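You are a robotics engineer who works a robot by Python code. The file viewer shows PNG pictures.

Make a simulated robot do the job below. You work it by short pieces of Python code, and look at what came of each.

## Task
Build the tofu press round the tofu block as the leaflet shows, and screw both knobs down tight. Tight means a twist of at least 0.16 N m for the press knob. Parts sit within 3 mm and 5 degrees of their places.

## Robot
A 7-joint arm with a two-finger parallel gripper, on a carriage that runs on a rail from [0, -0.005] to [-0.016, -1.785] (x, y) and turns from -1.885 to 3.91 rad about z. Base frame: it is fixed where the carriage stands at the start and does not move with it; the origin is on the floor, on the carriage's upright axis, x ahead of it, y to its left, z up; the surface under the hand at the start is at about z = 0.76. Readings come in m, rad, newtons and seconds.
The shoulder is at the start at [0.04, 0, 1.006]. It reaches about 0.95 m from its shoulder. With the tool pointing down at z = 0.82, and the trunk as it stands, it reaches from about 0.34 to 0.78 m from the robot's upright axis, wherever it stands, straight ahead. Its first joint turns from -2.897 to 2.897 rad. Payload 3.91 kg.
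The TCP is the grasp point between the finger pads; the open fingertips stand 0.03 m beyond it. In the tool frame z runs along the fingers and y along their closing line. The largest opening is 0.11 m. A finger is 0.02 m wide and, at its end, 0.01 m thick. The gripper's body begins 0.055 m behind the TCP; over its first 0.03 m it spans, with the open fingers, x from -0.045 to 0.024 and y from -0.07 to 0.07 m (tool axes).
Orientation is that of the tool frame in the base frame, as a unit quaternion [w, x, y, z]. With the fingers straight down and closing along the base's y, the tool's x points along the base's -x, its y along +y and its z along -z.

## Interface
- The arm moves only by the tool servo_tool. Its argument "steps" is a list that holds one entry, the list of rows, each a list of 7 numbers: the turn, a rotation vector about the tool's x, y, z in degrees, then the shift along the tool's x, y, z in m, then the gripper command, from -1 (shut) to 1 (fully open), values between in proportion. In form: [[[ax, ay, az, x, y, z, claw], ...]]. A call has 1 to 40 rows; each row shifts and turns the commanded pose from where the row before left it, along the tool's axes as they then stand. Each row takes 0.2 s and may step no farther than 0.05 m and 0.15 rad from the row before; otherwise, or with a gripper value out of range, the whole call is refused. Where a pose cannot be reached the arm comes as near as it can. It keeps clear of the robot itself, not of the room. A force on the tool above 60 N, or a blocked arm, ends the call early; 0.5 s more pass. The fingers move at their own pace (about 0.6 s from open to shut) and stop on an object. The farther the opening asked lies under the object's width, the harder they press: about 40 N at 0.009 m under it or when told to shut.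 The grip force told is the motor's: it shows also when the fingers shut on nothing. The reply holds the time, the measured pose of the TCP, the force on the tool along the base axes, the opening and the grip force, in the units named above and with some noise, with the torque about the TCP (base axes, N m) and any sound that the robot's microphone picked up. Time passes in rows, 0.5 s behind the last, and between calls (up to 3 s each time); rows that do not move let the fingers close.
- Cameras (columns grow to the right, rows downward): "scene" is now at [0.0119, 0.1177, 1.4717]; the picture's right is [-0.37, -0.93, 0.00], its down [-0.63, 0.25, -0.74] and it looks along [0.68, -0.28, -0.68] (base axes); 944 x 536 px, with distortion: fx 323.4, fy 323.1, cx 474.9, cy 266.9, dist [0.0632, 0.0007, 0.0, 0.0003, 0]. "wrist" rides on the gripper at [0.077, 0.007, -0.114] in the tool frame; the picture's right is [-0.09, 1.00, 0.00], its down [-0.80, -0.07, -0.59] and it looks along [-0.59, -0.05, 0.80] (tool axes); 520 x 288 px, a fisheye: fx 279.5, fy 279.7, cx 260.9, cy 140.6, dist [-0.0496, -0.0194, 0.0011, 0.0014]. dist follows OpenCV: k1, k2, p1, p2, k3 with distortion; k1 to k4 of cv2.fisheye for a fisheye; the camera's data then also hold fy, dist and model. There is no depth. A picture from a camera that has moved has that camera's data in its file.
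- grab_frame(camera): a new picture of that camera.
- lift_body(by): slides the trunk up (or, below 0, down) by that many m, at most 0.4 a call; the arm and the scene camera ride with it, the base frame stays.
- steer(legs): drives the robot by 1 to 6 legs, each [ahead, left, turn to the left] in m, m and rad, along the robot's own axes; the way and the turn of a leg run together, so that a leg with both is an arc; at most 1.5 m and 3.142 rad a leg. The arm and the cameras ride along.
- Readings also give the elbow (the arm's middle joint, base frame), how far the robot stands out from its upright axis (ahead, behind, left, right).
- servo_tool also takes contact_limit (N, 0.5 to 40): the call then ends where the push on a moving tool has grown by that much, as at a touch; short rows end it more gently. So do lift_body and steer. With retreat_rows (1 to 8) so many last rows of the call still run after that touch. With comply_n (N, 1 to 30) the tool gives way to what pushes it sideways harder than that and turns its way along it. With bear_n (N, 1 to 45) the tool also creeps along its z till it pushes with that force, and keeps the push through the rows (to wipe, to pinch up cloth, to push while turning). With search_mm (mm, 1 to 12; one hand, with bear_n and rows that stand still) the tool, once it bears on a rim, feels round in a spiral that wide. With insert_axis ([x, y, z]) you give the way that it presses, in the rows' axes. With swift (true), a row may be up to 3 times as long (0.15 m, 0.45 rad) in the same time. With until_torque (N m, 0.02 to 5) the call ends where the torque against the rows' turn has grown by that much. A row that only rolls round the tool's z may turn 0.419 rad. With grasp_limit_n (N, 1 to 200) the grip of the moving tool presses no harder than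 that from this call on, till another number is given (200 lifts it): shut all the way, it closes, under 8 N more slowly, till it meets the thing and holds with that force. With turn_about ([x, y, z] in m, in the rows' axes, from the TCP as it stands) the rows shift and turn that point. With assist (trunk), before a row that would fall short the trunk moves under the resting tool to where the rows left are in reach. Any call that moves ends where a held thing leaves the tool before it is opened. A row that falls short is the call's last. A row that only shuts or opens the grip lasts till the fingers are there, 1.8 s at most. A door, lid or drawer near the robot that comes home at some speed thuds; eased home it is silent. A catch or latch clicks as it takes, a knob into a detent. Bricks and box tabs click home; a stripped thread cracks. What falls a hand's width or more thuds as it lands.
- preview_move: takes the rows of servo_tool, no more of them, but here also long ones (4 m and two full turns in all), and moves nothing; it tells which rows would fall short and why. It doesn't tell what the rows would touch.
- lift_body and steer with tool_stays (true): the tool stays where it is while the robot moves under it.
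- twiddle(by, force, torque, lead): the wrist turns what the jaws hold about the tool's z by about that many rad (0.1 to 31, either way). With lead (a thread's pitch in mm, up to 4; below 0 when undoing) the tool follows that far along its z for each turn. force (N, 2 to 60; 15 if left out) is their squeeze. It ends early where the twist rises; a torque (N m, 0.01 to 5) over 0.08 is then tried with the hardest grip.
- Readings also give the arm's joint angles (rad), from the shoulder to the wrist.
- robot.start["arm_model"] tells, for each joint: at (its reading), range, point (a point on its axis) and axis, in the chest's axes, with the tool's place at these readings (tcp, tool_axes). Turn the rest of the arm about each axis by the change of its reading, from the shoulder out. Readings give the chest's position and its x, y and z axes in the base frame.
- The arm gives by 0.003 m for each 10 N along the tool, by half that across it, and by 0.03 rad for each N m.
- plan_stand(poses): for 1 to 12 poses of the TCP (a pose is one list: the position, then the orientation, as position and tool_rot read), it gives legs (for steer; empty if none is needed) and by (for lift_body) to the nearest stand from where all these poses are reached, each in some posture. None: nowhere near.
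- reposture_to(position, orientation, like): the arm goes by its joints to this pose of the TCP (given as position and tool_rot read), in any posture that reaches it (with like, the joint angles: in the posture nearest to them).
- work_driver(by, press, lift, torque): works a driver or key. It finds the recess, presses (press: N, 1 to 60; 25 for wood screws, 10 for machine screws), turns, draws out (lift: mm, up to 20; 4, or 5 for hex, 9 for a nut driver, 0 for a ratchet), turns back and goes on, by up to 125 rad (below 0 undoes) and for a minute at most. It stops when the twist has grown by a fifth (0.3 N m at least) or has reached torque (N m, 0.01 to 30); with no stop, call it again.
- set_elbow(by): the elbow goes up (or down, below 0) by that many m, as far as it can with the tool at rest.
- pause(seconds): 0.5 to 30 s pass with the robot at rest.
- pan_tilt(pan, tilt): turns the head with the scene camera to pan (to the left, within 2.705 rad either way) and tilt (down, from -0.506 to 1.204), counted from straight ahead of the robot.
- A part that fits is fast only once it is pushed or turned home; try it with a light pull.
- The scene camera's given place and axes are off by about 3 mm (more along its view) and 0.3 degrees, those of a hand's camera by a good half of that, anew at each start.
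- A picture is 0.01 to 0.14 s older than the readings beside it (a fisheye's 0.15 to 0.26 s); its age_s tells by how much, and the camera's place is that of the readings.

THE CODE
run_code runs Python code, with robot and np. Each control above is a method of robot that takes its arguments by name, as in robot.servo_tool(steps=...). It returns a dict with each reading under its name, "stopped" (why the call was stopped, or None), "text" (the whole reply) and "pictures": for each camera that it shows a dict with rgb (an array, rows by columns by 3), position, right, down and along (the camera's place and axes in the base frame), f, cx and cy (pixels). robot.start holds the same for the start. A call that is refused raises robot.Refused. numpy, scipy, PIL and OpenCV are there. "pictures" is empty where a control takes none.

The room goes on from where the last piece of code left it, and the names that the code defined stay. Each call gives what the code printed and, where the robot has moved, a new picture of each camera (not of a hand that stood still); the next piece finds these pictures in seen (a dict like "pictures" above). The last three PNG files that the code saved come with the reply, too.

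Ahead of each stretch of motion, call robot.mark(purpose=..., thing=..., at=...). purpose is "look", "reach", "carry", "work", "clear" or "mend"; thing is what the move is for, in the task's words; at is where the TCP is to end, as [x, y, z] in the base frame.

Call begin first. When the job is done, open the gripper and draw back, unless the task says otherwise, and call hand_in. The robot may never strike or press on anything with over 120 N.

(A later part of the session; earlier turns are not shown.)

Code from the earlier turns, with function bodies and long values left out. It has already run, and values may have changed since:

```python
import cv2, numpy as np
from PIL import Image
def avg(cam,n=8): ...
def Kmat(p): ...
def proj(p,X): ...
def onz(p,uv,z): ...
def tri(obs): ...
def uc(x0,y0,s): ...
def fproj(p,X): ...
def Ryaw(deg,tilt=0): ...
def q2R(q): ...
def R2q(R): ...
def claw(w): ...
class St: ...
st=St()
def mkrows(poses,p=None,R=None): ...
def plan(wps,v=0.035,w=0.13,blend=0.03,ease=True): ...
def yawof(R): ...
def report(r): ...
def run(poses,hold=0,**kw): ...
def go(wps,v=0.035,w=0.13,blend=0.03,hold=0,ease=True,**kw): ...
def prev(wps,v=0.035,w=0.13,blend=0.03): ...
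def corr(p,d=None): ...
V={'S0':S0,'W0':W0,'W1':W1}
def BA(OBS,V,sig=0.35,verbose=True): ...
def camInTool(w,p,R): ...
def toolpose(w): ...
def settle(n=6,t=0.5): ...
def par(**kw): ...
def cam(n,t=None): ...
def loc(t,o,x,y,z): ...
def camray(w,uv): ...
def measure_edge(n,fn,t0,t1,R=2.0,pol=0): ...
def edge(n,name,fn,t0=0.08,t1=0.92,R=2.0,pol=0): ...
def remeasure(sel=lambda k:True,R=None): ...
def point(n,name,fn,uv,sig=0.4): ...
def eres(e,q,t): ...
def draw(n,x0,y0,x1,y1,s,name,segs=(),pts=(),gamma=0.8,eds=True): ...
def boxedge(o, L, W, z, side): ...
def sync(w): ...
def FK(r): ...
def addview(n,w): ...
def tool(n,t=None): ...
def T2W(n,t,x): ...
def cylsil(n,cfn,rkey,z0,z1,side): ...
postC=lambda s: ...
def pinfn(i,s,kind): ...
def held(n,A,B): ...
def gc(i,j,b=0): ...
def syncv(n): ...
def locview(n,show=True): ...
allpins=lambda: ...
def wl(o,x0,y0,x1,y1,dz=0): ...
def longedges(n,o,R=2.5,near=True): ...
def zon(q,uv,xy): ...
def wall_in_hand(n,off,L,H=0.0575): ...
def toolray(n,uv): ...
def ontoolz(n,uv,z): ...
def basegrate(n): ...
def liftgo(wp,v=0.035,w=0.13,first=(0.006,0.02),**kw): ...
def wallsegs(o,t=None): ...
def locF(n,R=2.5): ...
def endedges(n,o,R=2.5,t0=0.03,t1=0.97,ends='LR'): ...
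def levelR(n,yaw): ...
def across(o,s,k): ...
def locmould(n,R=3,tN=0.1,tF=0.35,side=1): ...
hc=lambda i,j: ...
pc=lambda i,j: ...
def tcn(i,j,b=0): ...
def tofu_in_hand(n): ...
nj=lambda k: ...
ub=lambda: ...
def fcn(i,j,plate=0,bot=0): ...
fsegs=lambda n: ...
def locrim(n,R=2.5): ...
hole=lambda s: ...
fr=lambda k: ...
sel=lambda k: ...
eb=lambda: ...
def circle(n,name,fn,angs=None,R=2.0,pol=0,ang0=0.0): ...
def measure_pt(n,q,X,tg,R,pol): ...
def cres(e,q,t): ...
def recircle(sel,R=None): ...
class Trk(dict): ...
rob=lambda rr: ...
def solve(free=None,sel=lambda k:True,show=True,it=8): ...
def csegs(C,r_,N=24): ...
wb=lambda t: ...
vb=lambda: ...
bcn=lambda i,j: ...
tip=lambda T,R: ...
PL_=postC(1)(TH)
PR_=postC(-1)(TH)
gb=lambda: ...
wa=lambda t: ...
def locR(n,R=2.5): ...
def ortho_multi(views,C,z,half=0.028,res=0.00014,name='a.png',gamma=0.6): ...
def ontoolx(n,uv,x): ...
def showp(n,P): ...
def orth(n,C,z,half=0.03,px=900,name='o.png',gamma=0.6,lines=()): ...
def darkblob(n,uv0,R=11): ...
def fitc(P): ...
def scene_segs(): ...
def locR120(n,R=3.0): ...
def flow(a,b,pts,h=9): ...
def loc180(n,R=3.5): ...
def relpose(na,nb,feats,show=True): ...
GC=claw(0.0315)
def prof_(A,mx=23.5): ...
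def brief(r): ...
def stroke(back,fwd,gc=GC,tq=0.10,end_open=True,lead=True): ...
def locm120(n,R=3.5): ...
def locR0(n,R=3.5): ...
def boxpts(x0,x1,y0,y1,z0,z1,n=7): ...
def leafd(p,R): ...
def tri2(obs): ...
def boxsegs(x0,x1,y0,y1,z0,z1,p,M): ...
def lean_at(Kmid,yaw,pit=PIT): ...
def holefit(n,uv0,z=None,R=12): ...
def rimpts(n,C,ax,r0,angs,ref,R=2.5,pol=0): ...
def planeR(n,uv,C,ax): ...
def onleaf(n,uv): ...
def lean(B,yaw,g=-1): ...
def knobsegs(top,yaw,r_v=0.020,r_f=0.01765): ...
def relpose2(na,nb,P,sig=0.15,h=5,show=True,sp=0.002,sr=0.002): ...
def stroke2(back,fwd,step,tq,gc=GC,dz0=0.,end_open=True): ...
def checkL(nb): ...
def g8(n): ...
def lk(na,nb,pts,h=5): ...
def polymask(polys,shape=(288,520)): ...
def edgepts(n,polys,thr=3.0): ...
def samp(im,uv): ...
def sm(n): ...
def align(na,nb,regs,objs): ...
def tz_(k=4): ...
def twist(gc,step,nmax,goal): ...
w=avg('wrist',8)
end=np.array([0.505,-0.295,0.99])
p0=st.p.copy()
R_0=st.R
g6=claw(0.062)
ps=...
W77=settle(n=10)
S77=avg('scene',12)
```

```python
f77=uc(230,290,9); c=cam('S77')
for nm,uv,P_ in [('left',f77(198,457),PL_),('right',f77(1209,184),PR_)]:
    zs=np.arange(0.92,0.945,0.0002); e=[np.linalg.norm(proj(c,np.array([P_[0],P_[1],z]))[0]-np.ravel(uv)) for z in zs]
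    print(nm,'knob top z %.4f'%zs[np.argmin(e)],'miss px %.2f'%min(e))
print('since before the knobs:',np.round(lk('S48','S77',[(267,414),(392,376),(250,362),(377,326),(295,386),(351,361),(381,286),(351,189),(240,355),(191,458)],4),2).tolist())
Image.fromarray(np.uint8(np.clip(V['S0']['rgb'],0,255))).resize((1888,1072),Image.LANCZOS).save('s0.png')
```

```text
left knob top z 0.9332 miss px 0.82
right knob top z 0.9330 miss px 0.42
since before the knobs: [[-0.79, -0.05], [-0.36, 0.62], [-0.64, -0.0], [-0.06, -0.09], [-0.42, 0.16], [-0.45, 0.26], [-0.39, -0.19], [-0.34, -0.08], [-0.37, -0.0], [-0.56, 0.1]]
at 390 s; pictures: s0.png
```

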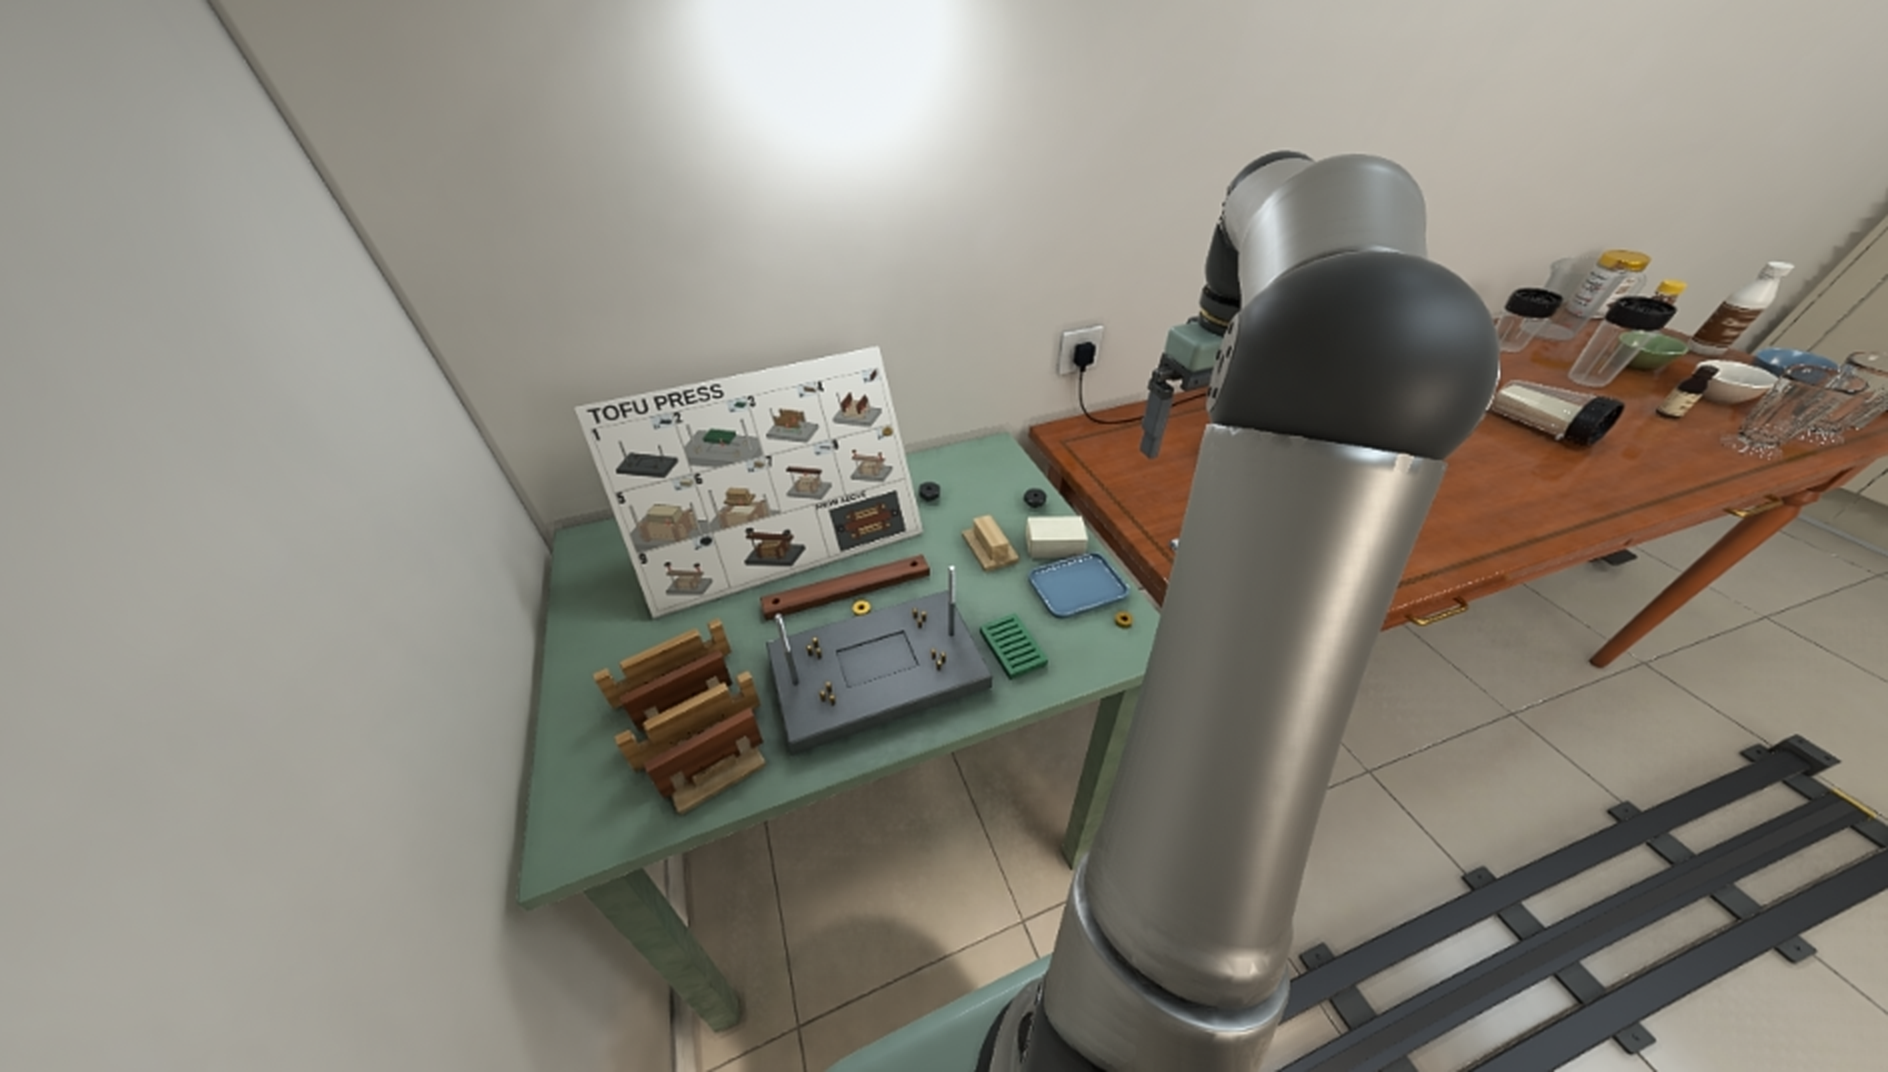

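Request:
hand_in()

```text
Handed in.
```

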